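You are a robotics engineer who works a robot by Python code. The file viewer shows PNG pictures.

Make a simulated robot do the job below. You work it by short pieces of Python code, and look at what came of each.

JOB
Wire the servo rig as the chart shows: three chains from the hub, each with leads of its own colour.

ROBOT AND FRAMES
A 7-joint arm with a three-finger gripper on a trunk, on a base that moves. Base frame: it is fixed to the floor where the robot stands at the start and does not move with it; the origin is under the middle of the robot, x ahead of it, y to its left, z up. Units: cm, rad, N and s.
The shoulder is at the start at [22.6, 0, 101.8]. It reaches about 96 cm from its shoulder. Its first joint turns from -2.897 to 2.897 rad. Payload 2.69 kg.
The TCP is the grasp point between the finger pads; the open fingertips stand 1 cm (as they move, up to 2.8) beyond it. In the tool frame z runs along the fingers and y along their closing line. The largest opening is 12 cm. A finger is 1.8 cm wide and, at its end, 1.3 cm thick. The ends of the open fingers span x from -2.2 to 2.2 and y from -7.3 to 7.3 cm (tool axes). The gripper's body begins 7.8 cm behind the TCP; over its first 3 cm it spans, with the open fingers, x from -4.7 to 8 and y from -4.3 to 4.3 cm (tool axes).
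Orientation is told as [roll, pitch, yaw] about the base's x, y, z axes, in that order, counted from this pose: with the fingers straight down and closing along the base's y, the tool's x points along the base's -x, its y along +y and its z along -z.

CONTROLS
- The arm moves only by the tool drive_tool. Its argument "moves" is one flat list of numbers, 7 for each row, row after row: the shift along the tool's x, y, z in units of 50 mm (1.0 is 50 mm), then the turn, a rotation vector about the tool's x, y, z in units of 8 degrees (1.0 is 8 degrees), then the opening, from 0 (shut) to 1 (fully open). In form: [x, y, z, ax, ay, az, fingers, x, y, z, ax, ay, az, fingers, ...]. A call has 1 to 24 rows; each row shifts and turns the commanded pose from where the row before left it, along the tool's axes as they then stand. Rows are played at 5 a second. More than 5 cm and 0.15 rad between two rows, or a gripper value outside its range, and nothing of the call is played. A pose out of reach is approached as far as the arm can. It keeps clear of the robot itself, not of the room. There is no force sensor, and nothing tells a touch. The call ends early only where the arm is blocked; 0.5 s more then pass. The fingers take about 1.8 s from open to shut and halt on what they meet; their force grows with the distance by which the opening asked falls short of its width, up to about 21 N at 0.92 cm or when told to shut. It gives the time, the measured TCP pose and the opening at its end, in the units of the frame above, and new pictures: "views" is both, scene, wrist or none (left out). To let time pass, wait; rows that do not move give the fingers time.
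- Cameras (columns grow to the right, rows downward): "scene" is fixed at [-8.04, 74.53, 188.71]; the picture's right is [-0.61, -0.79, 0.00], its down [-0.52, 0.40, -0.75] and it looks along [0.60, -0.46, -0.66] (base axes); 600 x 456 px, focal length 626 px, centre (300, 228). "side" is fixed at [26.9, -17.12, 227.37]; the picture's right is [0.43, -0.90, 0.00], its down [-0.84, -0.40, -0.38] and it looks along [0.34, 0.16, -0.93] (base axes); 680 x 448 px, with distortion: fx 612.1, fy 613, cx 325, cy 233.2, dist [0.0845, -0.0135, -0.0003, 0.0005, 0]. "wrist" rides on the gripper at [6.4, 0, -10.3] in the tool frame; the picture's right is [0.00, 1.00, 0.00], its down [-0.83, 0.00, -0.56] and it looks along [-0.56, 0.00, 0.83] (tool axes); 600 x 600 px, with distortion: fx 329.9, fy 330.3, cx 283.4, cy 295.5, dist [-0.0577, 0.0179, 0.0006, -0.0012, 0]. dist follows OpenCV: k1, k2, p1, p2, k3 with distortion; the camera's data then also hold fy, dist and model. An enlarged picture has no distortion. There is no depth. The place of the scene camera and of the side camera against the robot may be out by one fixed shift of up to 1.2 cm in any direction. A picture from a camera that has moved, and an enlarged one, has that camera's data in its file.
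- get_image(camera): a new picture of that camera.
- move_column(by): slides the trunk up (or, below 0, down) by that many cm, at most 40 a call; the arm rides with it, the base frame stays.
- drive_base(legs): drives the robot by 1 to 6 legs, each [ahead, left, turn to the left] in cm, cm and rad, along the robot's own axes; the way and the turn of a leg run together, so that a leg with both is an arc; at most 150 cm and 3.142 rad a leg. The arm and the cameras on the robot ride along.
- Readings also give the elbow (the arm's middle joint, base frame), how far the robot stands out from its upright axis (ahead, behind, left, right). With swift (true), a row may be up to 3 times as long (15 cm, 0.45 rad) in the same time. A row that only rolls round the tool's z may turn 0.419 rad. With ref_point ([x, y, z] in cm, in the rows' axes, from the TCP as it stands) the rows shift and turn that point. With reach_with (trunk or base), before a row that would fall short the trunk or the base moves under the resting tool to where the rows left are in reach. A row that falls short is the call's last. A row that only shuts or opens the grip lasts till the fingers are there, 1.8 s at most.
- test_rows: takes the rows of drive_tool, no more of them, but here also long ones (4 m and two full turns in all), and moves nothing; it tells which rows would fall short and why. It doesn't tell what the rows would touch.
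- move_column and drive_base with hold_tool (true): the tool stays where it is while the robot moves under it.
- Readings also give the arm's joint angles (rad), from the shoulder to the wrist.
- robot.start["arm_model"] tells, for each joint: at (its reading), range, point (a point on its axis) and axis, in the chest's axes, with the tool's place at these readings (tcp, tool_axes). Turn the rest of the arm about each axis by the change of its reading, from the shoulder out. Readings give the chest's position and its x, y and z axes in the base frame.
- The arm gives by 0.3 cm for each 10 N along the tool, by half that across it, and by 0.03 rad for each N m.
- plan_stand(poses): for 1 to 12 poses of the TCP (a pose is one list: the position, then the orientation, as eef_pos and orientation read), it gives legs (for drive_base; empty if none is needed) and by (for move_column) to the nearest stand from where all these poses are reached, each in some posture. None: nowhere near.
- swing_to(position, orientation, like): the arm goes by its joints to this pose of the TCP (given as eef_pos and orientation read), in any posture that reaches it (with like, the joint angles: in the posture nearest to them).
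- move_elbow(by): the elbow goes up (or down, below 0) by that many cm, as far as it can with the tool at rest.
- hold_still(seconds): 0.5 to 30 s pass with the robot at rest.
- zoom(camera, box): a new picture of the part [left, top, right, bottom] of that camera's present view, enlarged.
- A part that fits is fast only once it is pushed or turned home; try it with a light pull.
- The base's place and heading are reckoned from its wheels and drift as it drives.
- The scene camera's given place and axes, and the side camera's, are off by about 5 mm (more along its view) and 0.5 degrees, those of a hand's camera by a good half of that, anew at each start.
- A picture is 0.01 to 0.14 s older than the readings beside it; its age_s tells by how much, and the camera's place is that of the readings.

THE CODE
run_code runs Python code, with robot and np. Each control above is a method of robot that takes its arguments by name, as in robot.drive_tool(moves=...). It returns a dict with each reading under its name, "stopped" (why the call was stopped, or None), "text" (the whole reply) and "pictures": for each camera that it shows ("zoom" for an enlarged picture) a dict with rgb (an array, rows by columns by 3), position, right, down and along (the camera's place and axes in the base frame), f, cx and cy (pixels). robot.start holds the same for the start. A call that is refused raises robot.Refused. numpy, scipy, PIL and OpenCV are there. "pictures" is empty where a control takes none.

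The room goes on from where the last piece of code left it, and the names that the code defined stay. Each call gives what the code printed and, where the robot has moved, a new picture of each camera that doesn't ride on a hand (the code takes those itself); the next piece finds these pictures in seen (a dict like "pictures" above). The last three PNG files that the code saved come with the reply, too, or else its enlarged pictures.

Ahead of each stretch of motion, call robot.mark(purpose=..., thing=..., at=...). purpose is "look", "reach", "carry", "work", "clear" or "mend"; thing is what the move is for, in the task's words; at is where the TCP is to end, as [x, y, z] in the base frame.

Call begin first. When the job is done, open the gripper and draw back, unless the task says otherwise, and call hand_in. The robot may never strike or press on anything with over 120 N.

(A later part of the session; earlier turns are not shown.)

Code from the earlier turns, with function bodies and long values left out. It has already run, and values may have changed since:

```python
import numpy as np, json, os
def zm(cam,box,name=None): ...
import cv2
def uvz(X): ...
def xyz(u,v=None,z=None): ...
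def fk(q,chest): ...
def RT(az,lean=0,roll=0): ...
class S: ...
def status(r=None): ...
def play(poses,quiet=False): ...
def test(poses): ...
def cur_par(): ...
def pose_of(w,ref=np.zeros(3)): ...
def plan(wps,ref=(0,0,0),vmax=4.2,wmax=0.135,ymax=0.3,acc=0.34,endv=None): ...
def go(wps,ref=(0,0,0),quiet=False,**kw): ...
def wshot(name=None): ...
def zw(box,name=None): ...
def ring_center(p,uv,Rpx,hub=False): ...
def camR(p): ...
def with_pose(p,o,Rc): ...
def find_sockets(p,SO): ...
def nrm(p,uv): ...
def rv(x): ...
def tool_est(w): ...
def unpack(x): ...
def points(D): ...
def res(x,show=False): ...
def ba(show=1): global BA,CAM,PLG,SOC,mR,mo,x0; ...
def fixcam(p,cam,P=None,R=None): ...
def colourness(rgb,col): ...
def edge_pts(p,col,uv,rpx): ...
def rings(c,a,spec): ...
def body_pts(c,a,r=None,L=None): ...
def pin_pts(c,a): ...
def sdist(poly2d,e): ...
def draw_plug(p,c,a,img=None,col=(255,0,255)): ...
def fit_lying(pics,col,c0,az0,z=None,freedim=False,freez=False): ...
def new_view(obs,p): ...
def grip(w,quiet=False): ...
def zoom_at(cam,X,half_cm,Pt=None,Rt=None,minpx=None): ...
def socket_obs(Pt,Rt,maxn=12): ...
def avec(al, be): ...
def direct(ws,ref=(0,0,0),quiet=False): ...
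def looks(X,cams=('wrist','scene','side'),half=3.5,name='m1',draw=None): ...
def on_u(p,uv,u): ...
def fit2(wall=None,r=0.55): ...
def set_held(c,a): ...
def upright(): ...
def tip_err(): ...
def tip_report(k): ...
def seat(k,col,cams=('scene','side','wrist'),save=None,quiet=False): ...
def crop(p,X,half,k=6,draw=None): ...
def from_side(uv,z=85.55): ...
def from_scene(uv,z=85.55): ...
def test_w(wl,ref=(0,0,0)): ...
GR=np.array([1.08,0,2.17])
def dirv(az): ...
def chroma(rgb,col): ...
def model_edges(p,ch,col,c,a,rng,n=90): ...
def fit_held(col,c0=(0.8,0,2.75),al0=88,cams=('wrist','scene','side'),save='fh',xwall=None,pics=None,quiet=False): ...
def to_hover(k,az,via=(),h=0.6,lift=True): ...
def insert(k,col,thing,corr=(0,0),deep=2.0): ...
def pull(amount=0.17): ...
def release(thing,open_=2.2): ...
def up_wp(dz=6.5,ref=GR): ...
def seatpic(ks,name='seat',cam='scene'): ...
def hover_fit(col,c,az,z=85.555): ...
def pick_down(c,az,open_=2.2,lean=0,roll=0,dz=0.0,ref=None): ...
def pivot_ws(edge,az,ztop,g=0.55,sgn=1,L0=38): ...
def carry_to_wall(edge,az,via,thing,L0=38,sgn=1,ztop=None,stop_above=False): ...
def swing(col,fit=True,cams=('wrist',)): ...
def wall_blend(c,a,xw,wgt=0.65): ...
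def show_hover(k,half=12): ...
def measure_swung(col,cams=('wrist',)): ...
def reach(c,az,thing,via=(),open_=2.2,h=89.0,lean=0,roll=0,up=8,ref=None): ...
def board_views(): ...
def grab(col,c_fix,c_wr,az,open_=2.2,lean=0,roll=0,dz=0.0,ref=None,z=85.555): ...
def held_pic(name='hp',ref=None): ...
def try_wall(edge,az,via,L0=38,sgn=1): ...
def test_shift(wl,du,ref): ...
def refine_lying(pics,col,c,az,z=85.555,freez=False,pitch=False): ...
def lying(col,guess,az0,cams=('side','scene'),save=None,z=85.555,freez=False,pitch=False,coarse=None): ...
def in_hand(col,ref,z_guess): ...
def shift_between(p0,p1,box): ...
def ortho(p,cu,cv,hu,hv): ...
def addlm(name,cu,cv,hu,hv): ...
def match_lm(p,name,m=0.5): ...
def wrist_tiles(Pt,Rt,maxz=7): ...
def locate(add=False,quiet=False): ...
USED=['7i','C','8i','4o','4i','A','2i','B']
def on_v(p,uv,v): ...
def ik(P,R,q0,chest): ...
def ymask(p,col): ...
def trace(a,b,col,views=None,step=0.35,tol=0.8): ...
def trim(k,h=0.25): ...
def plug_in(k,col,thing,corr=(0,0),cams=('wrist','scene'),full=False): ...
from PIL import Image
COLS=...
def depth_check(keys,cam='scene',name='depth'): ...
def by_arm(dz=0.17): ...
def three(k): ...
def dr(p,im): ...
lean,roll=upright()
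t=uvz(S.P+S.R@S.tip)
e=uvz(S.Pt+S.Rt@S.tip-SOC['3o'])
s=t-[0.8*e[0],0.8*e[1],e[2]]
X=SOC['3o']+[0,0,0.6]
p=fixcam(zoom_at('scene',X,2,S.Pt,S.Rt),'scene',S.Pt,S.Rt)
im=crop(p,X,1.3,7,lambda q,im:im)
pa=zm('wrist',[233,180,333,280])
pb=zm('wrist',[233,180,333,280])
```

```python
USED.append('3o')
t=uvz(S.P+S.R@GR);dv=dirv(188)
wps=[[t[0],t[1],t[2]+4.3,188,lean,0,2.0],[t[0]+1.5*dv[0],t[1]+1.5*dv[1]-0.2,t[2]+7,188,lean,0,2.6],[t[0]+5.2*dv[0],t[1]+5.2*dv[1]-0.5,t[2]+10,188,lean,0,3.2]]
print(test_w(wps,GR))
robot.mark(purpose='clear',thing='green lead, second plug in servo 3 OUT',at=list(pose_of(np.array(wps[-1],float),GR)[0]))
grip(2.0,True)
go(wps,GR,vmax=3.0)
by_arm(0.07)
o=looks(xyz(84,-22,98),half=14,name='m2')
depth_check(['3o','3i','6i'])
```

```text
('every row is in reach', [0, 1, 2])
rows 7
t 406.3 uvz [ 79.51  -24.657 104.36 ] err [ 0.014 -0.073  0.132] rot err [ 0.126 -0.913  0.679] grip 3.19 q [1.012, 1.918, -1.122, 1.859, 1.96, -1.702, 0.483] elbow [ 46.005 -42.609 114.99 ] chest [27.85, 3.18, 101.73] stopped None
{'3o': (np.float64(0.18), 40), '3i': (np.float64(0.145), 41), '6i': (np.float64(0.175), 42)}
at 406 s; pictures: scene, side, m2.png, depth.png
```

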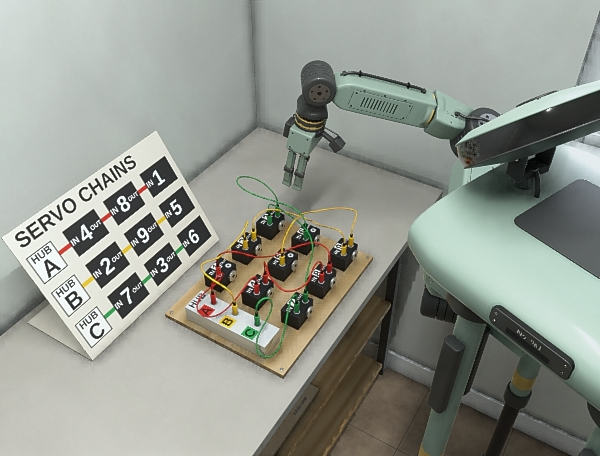

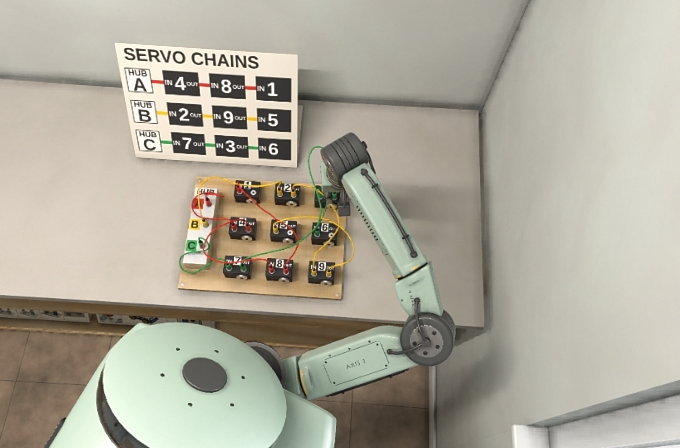

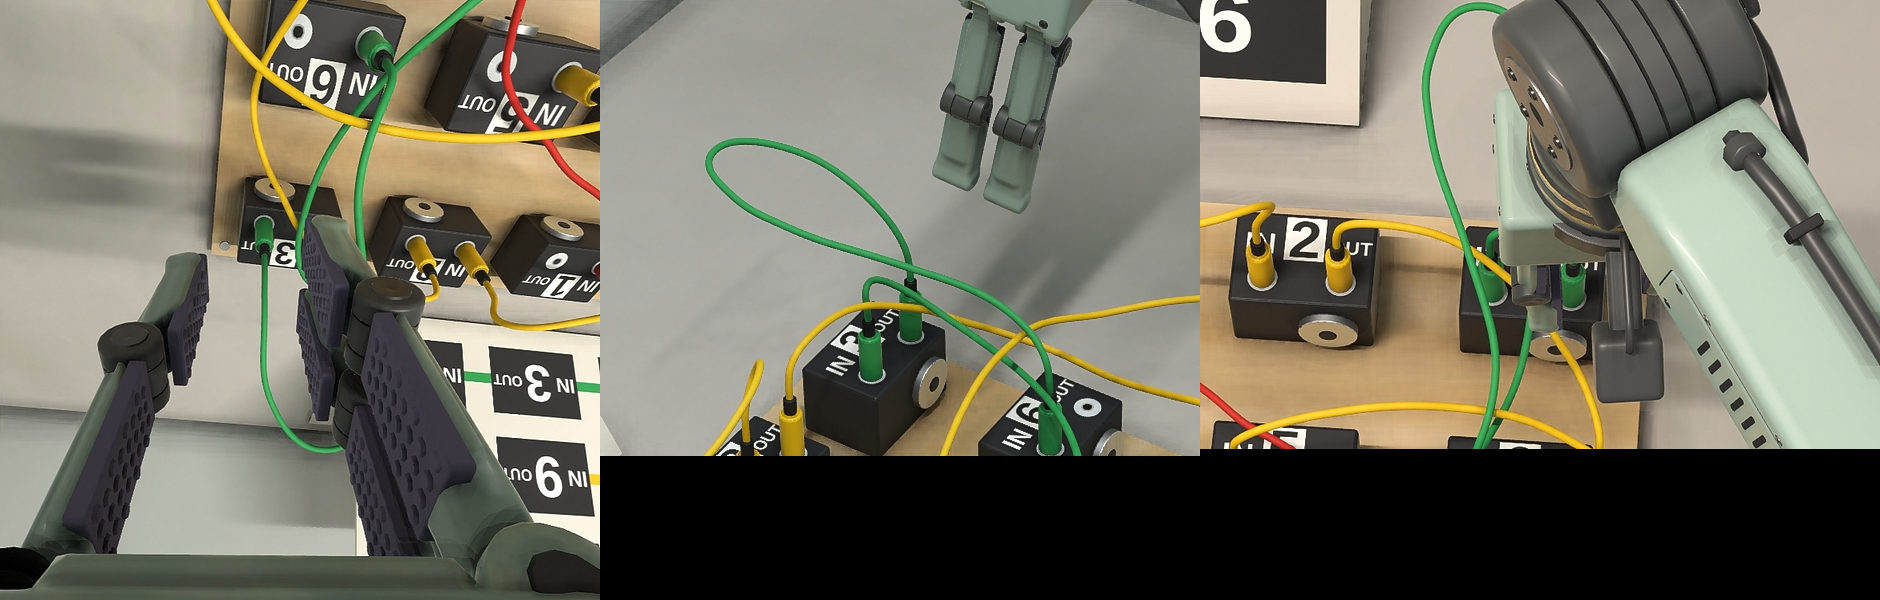

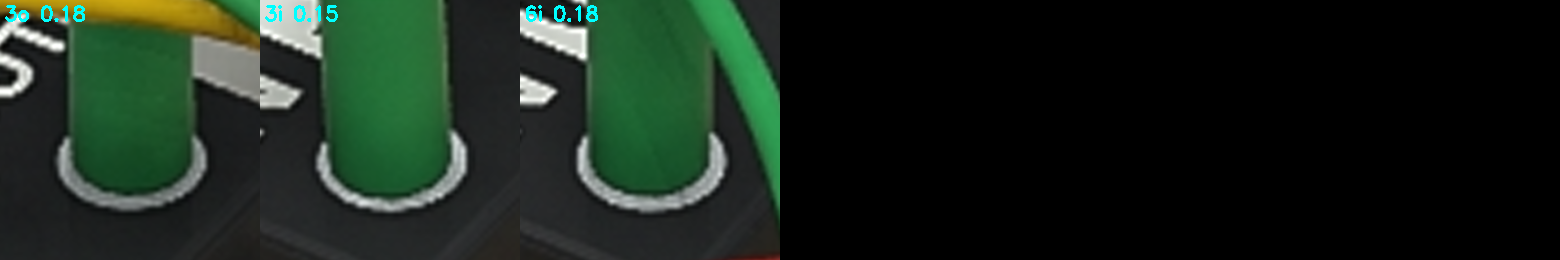

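```python
wps=[[77,-30,107,182,14,0,6],[70,-41,110,172,20,0,12]]
print(test_w(wps,GR))
robot.mark(purpose='clear',thing='hand clear of the servo rig',at=list(pose_of(np.array(wps[-1],float),GR)[0]))
go(wps,GR)
by_arm(0.07)
depth_check(list(COLS))
o=looks(xyz(76,-9,93),cams=('scene','side'),half=23)
```

```text
('every row is in reach', [0, 1])
rows 8
t 408.3 uvz [ 70.075 -41.041 112.22 ] err [-0.195 -0.003 -0.189] rot err [ 0.121 -0.742  0.633] grip 11.96 q [1.415, 1.868, -0.908, 1.787, 1.936, -1.77, 0.347] elbow [ 32.247 -44.418 114.53 ] chest [27.83, 3.19, 101.74] stopped None
{'A': (np.float64(0.45), 48), '4i': (np.float64(0.155), 47), '4o': (np.float64(0.16), 46), '8i': (np.float64(0.15), 46), '8o': (np.float64(0.145), 45), '1i': (np.float64(0.15), 45), 'B': (np.float64(0.455), 49), '2i': (np.float64(0.145), 43), '2o': (np.float64(0.155), 42), '9i': (np.float64(0.14), 44), '9o': (np.float64(0.14), 43), '5i': (np.float64(0.165), 45), 'C': (np.float64(0.45), 50), '7i': (np.float64(0.145), 49), '7o': (np.float64(0.135), 48), '3i': (np.float64(0.14), 41), '3o': (np.float64(0.18), 40), '6i': (np.float64(0.175), 42)}
at 408 s; pictures: scene, side, depth.png, m1.png
```

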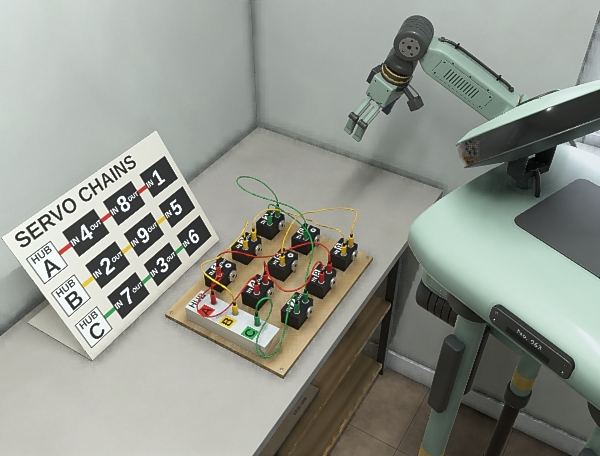

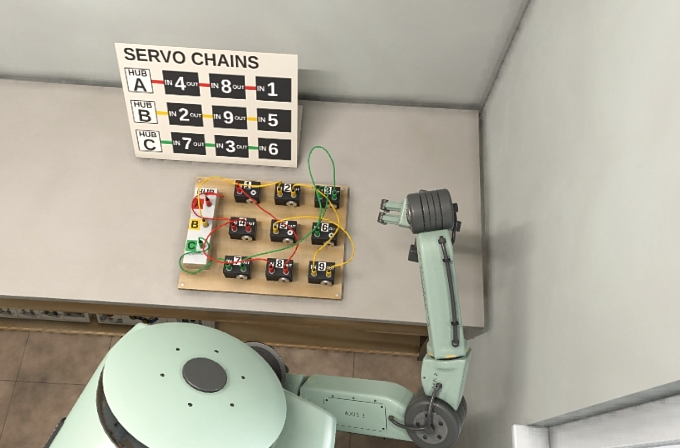

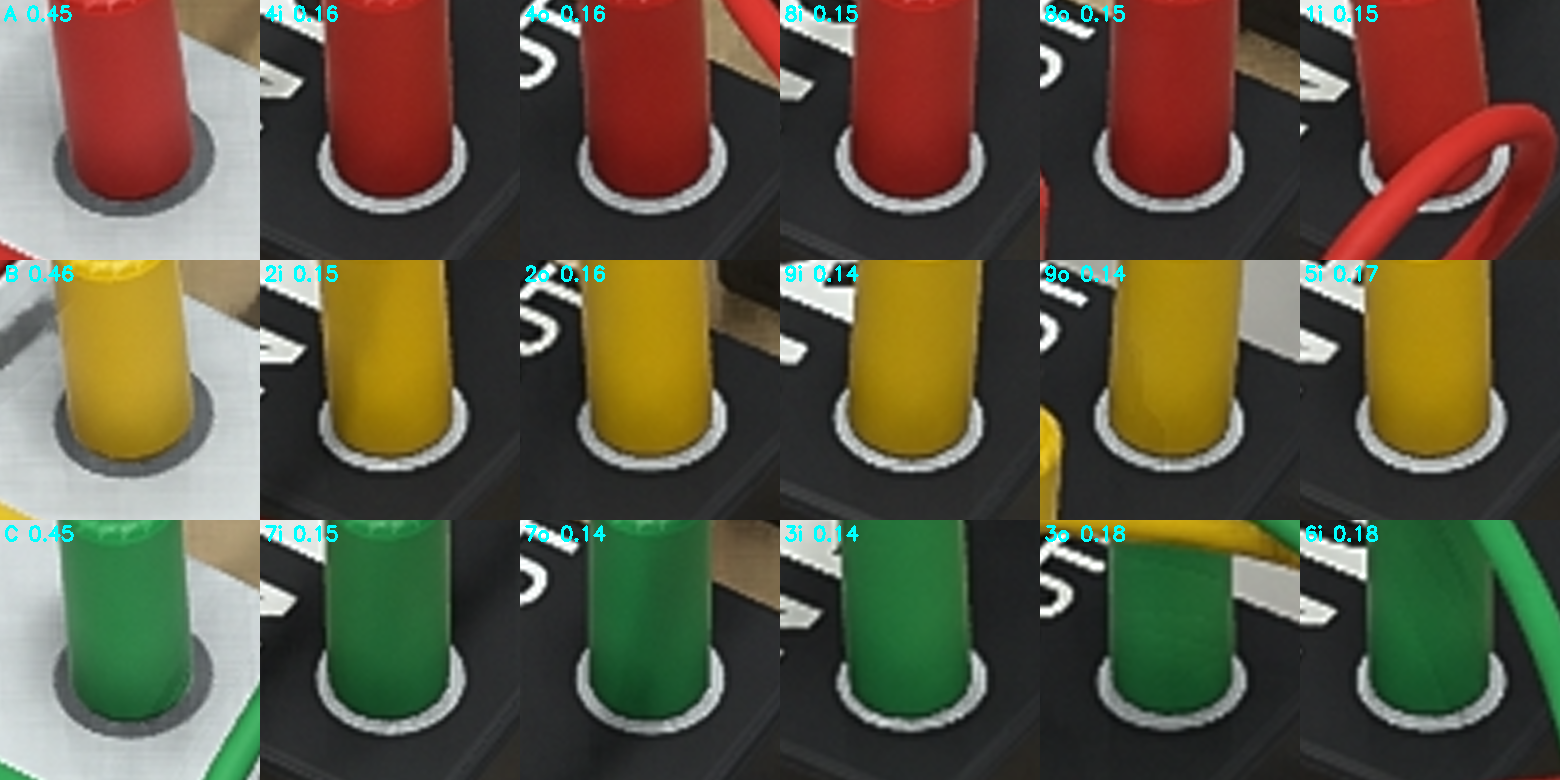

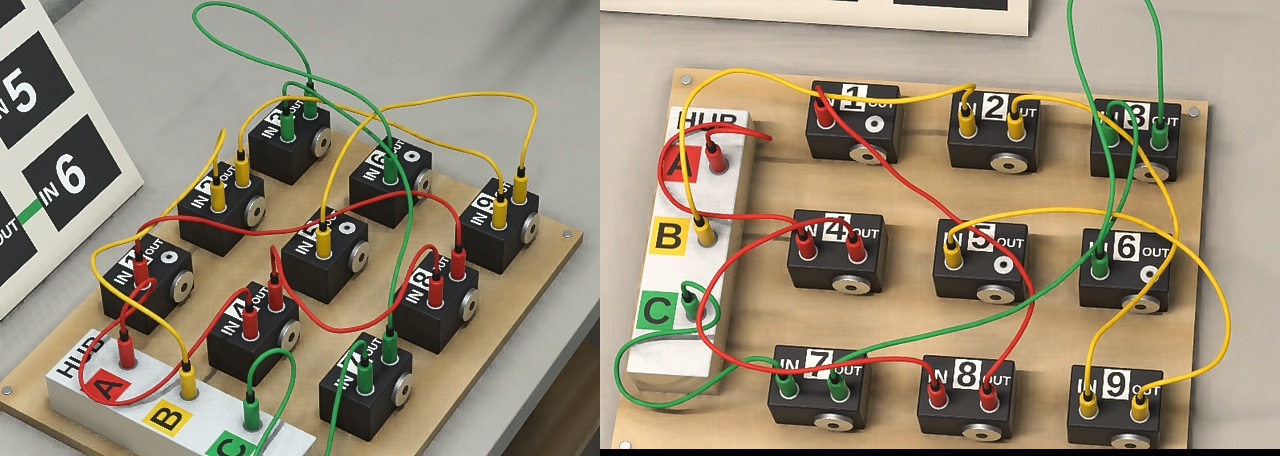

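```python
r=robot.hold_still(seconds=4)
def fit_seated(k):
    col=COLS[k];X=SOC[k]+[0,0,1.3]
    pics=[fixcam(zoom_at(cam,X,2,S.Pt,S.Rt),cam,S.Pt,S.Rt) for cam in ('scene','side')]
    c,a=fit_held_w(col,X,pics);return c,a
def fit_held_w(col,X,pics):
    Pt,Rt=S.Pt,S.Rt
    S.Rt=RT(180,0,0);S.Pt=X-S.Rt@np.array([0,0,2.7])
    c,a=fit_held(col,(0,0,2.7),90,pics=pics,save=None,quiet=True);cw,aw=S.Pt+S.Rt@c,S.Rt@a
    S.Pt,S.Rt=Pt,Rt;return cw,aw
for k in ['3o','6i','3i','7o','7i','C','5i','9o','2o','8o','4o']:
    c,a=fit_seated(k);print(k,'centre',uvz(c-SOC[k]),'tilt',np.degrees(uvz(-a)[:2]).round(1))
depth_check(['3o','6i','3i','5i','7o','9o'])
depth_check(['3o','6i','3i','5i','7o','9o'],cam='side',name='depth2')
a0=robot.start['pictures']['side']['rgb'];a1=robot.get_image(camera='side')['pictures']['side']['rgb']
Image.fromarray(cv2.resize(np.concatenate([a0[30:330,100:400],a1[30:330,100:400]],1),None,fx=2.4,fy=2.4,interpolation=cv2.INTER_CUBIC)).save('cmp.png')
```

```text
3o centre [-0.04  -0.003  1.344] tilt [-2.3 -0.3]
6i centre [ 0.018 -0.002  1.321] tilt [-1.4 -0.5]
3i centre [-0.007  0.068  1.337] tilt [-0.8  1.1]
7o centre [0.003 0.012 1.311] tilt [-1.1 -0.4]
7i centre [0.021 0.039 1.322] tilt [-0.8  1. ]
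C centre [0.019 0.021 1.266] tilt [-0.2  0.3]
5i centre [-0.005  0.013  1.335] tilt [-0.9  0. ]
9o centre [-0.     0.028  1.313] tilt [-0.9  1.2]
2o centre [0.001 0.027 1.31 ] tilt [-1.4  0.6]
8o centre [0.003 0.013 1.347] tilt [-1.  0.]
4o centre [0.01  0.015 1.329] tilt [-1.3 -0.6]
{'3o': (np.float64(0.18), 40), '6i': (np.float64(0.175), 42), '3i': (np.float64(0.14), 41), '5i': (np.float64(0.165), 45), '7o': (np.float64(0.135), 48), '9o': (np.float64(0.14), 43)}
{'3o': (np.float64(0.125), 64), '6i': (np.float64(0.15), 68), '3i': (np.float64(0.145), 64), '5i': (np.float64(0.14), 67), '7o': (np.float64(0.13), 70), '9o': (np.float64(0.13), 71)}
at 412 s; pictures: scene, side, depth.png, depth2.png, cmp.png
```

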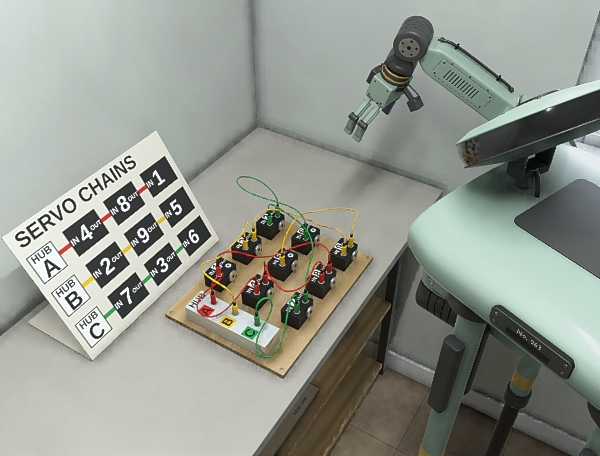

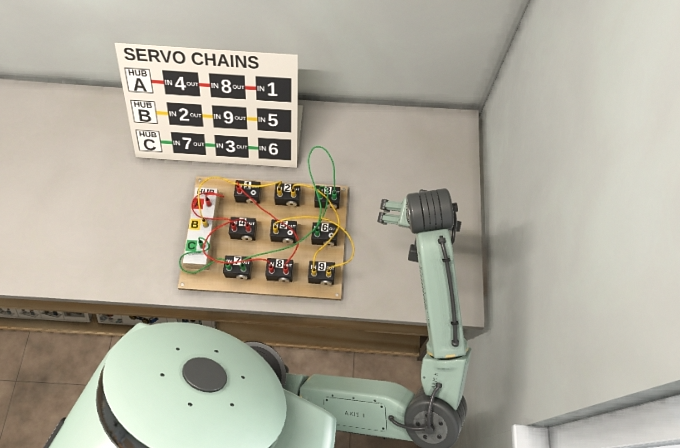

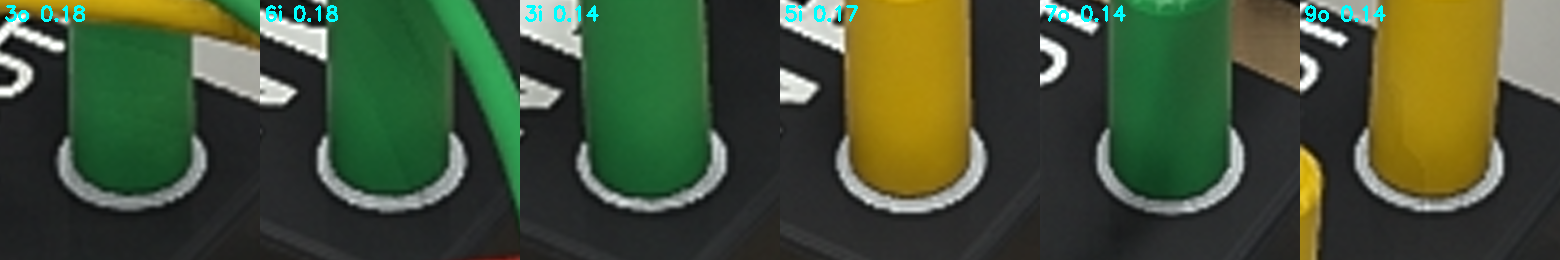

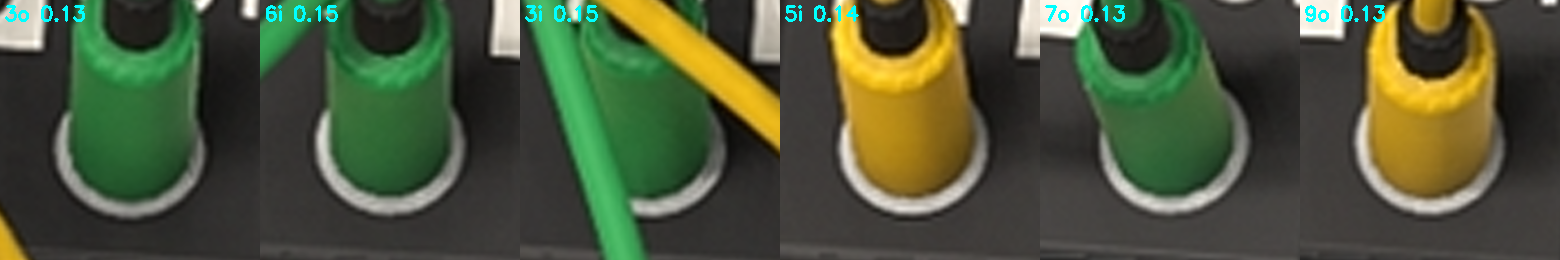

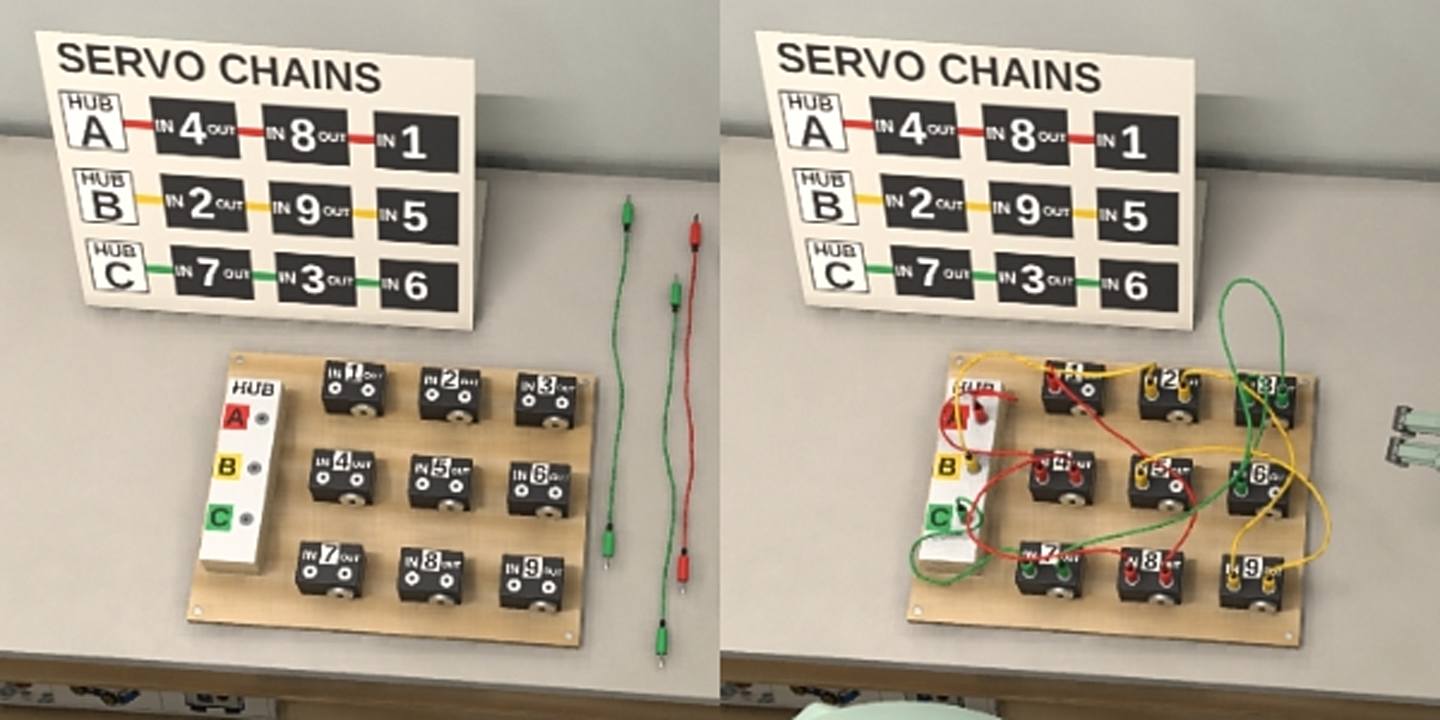

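Request:
hand_in()

```text
Handed in.
```

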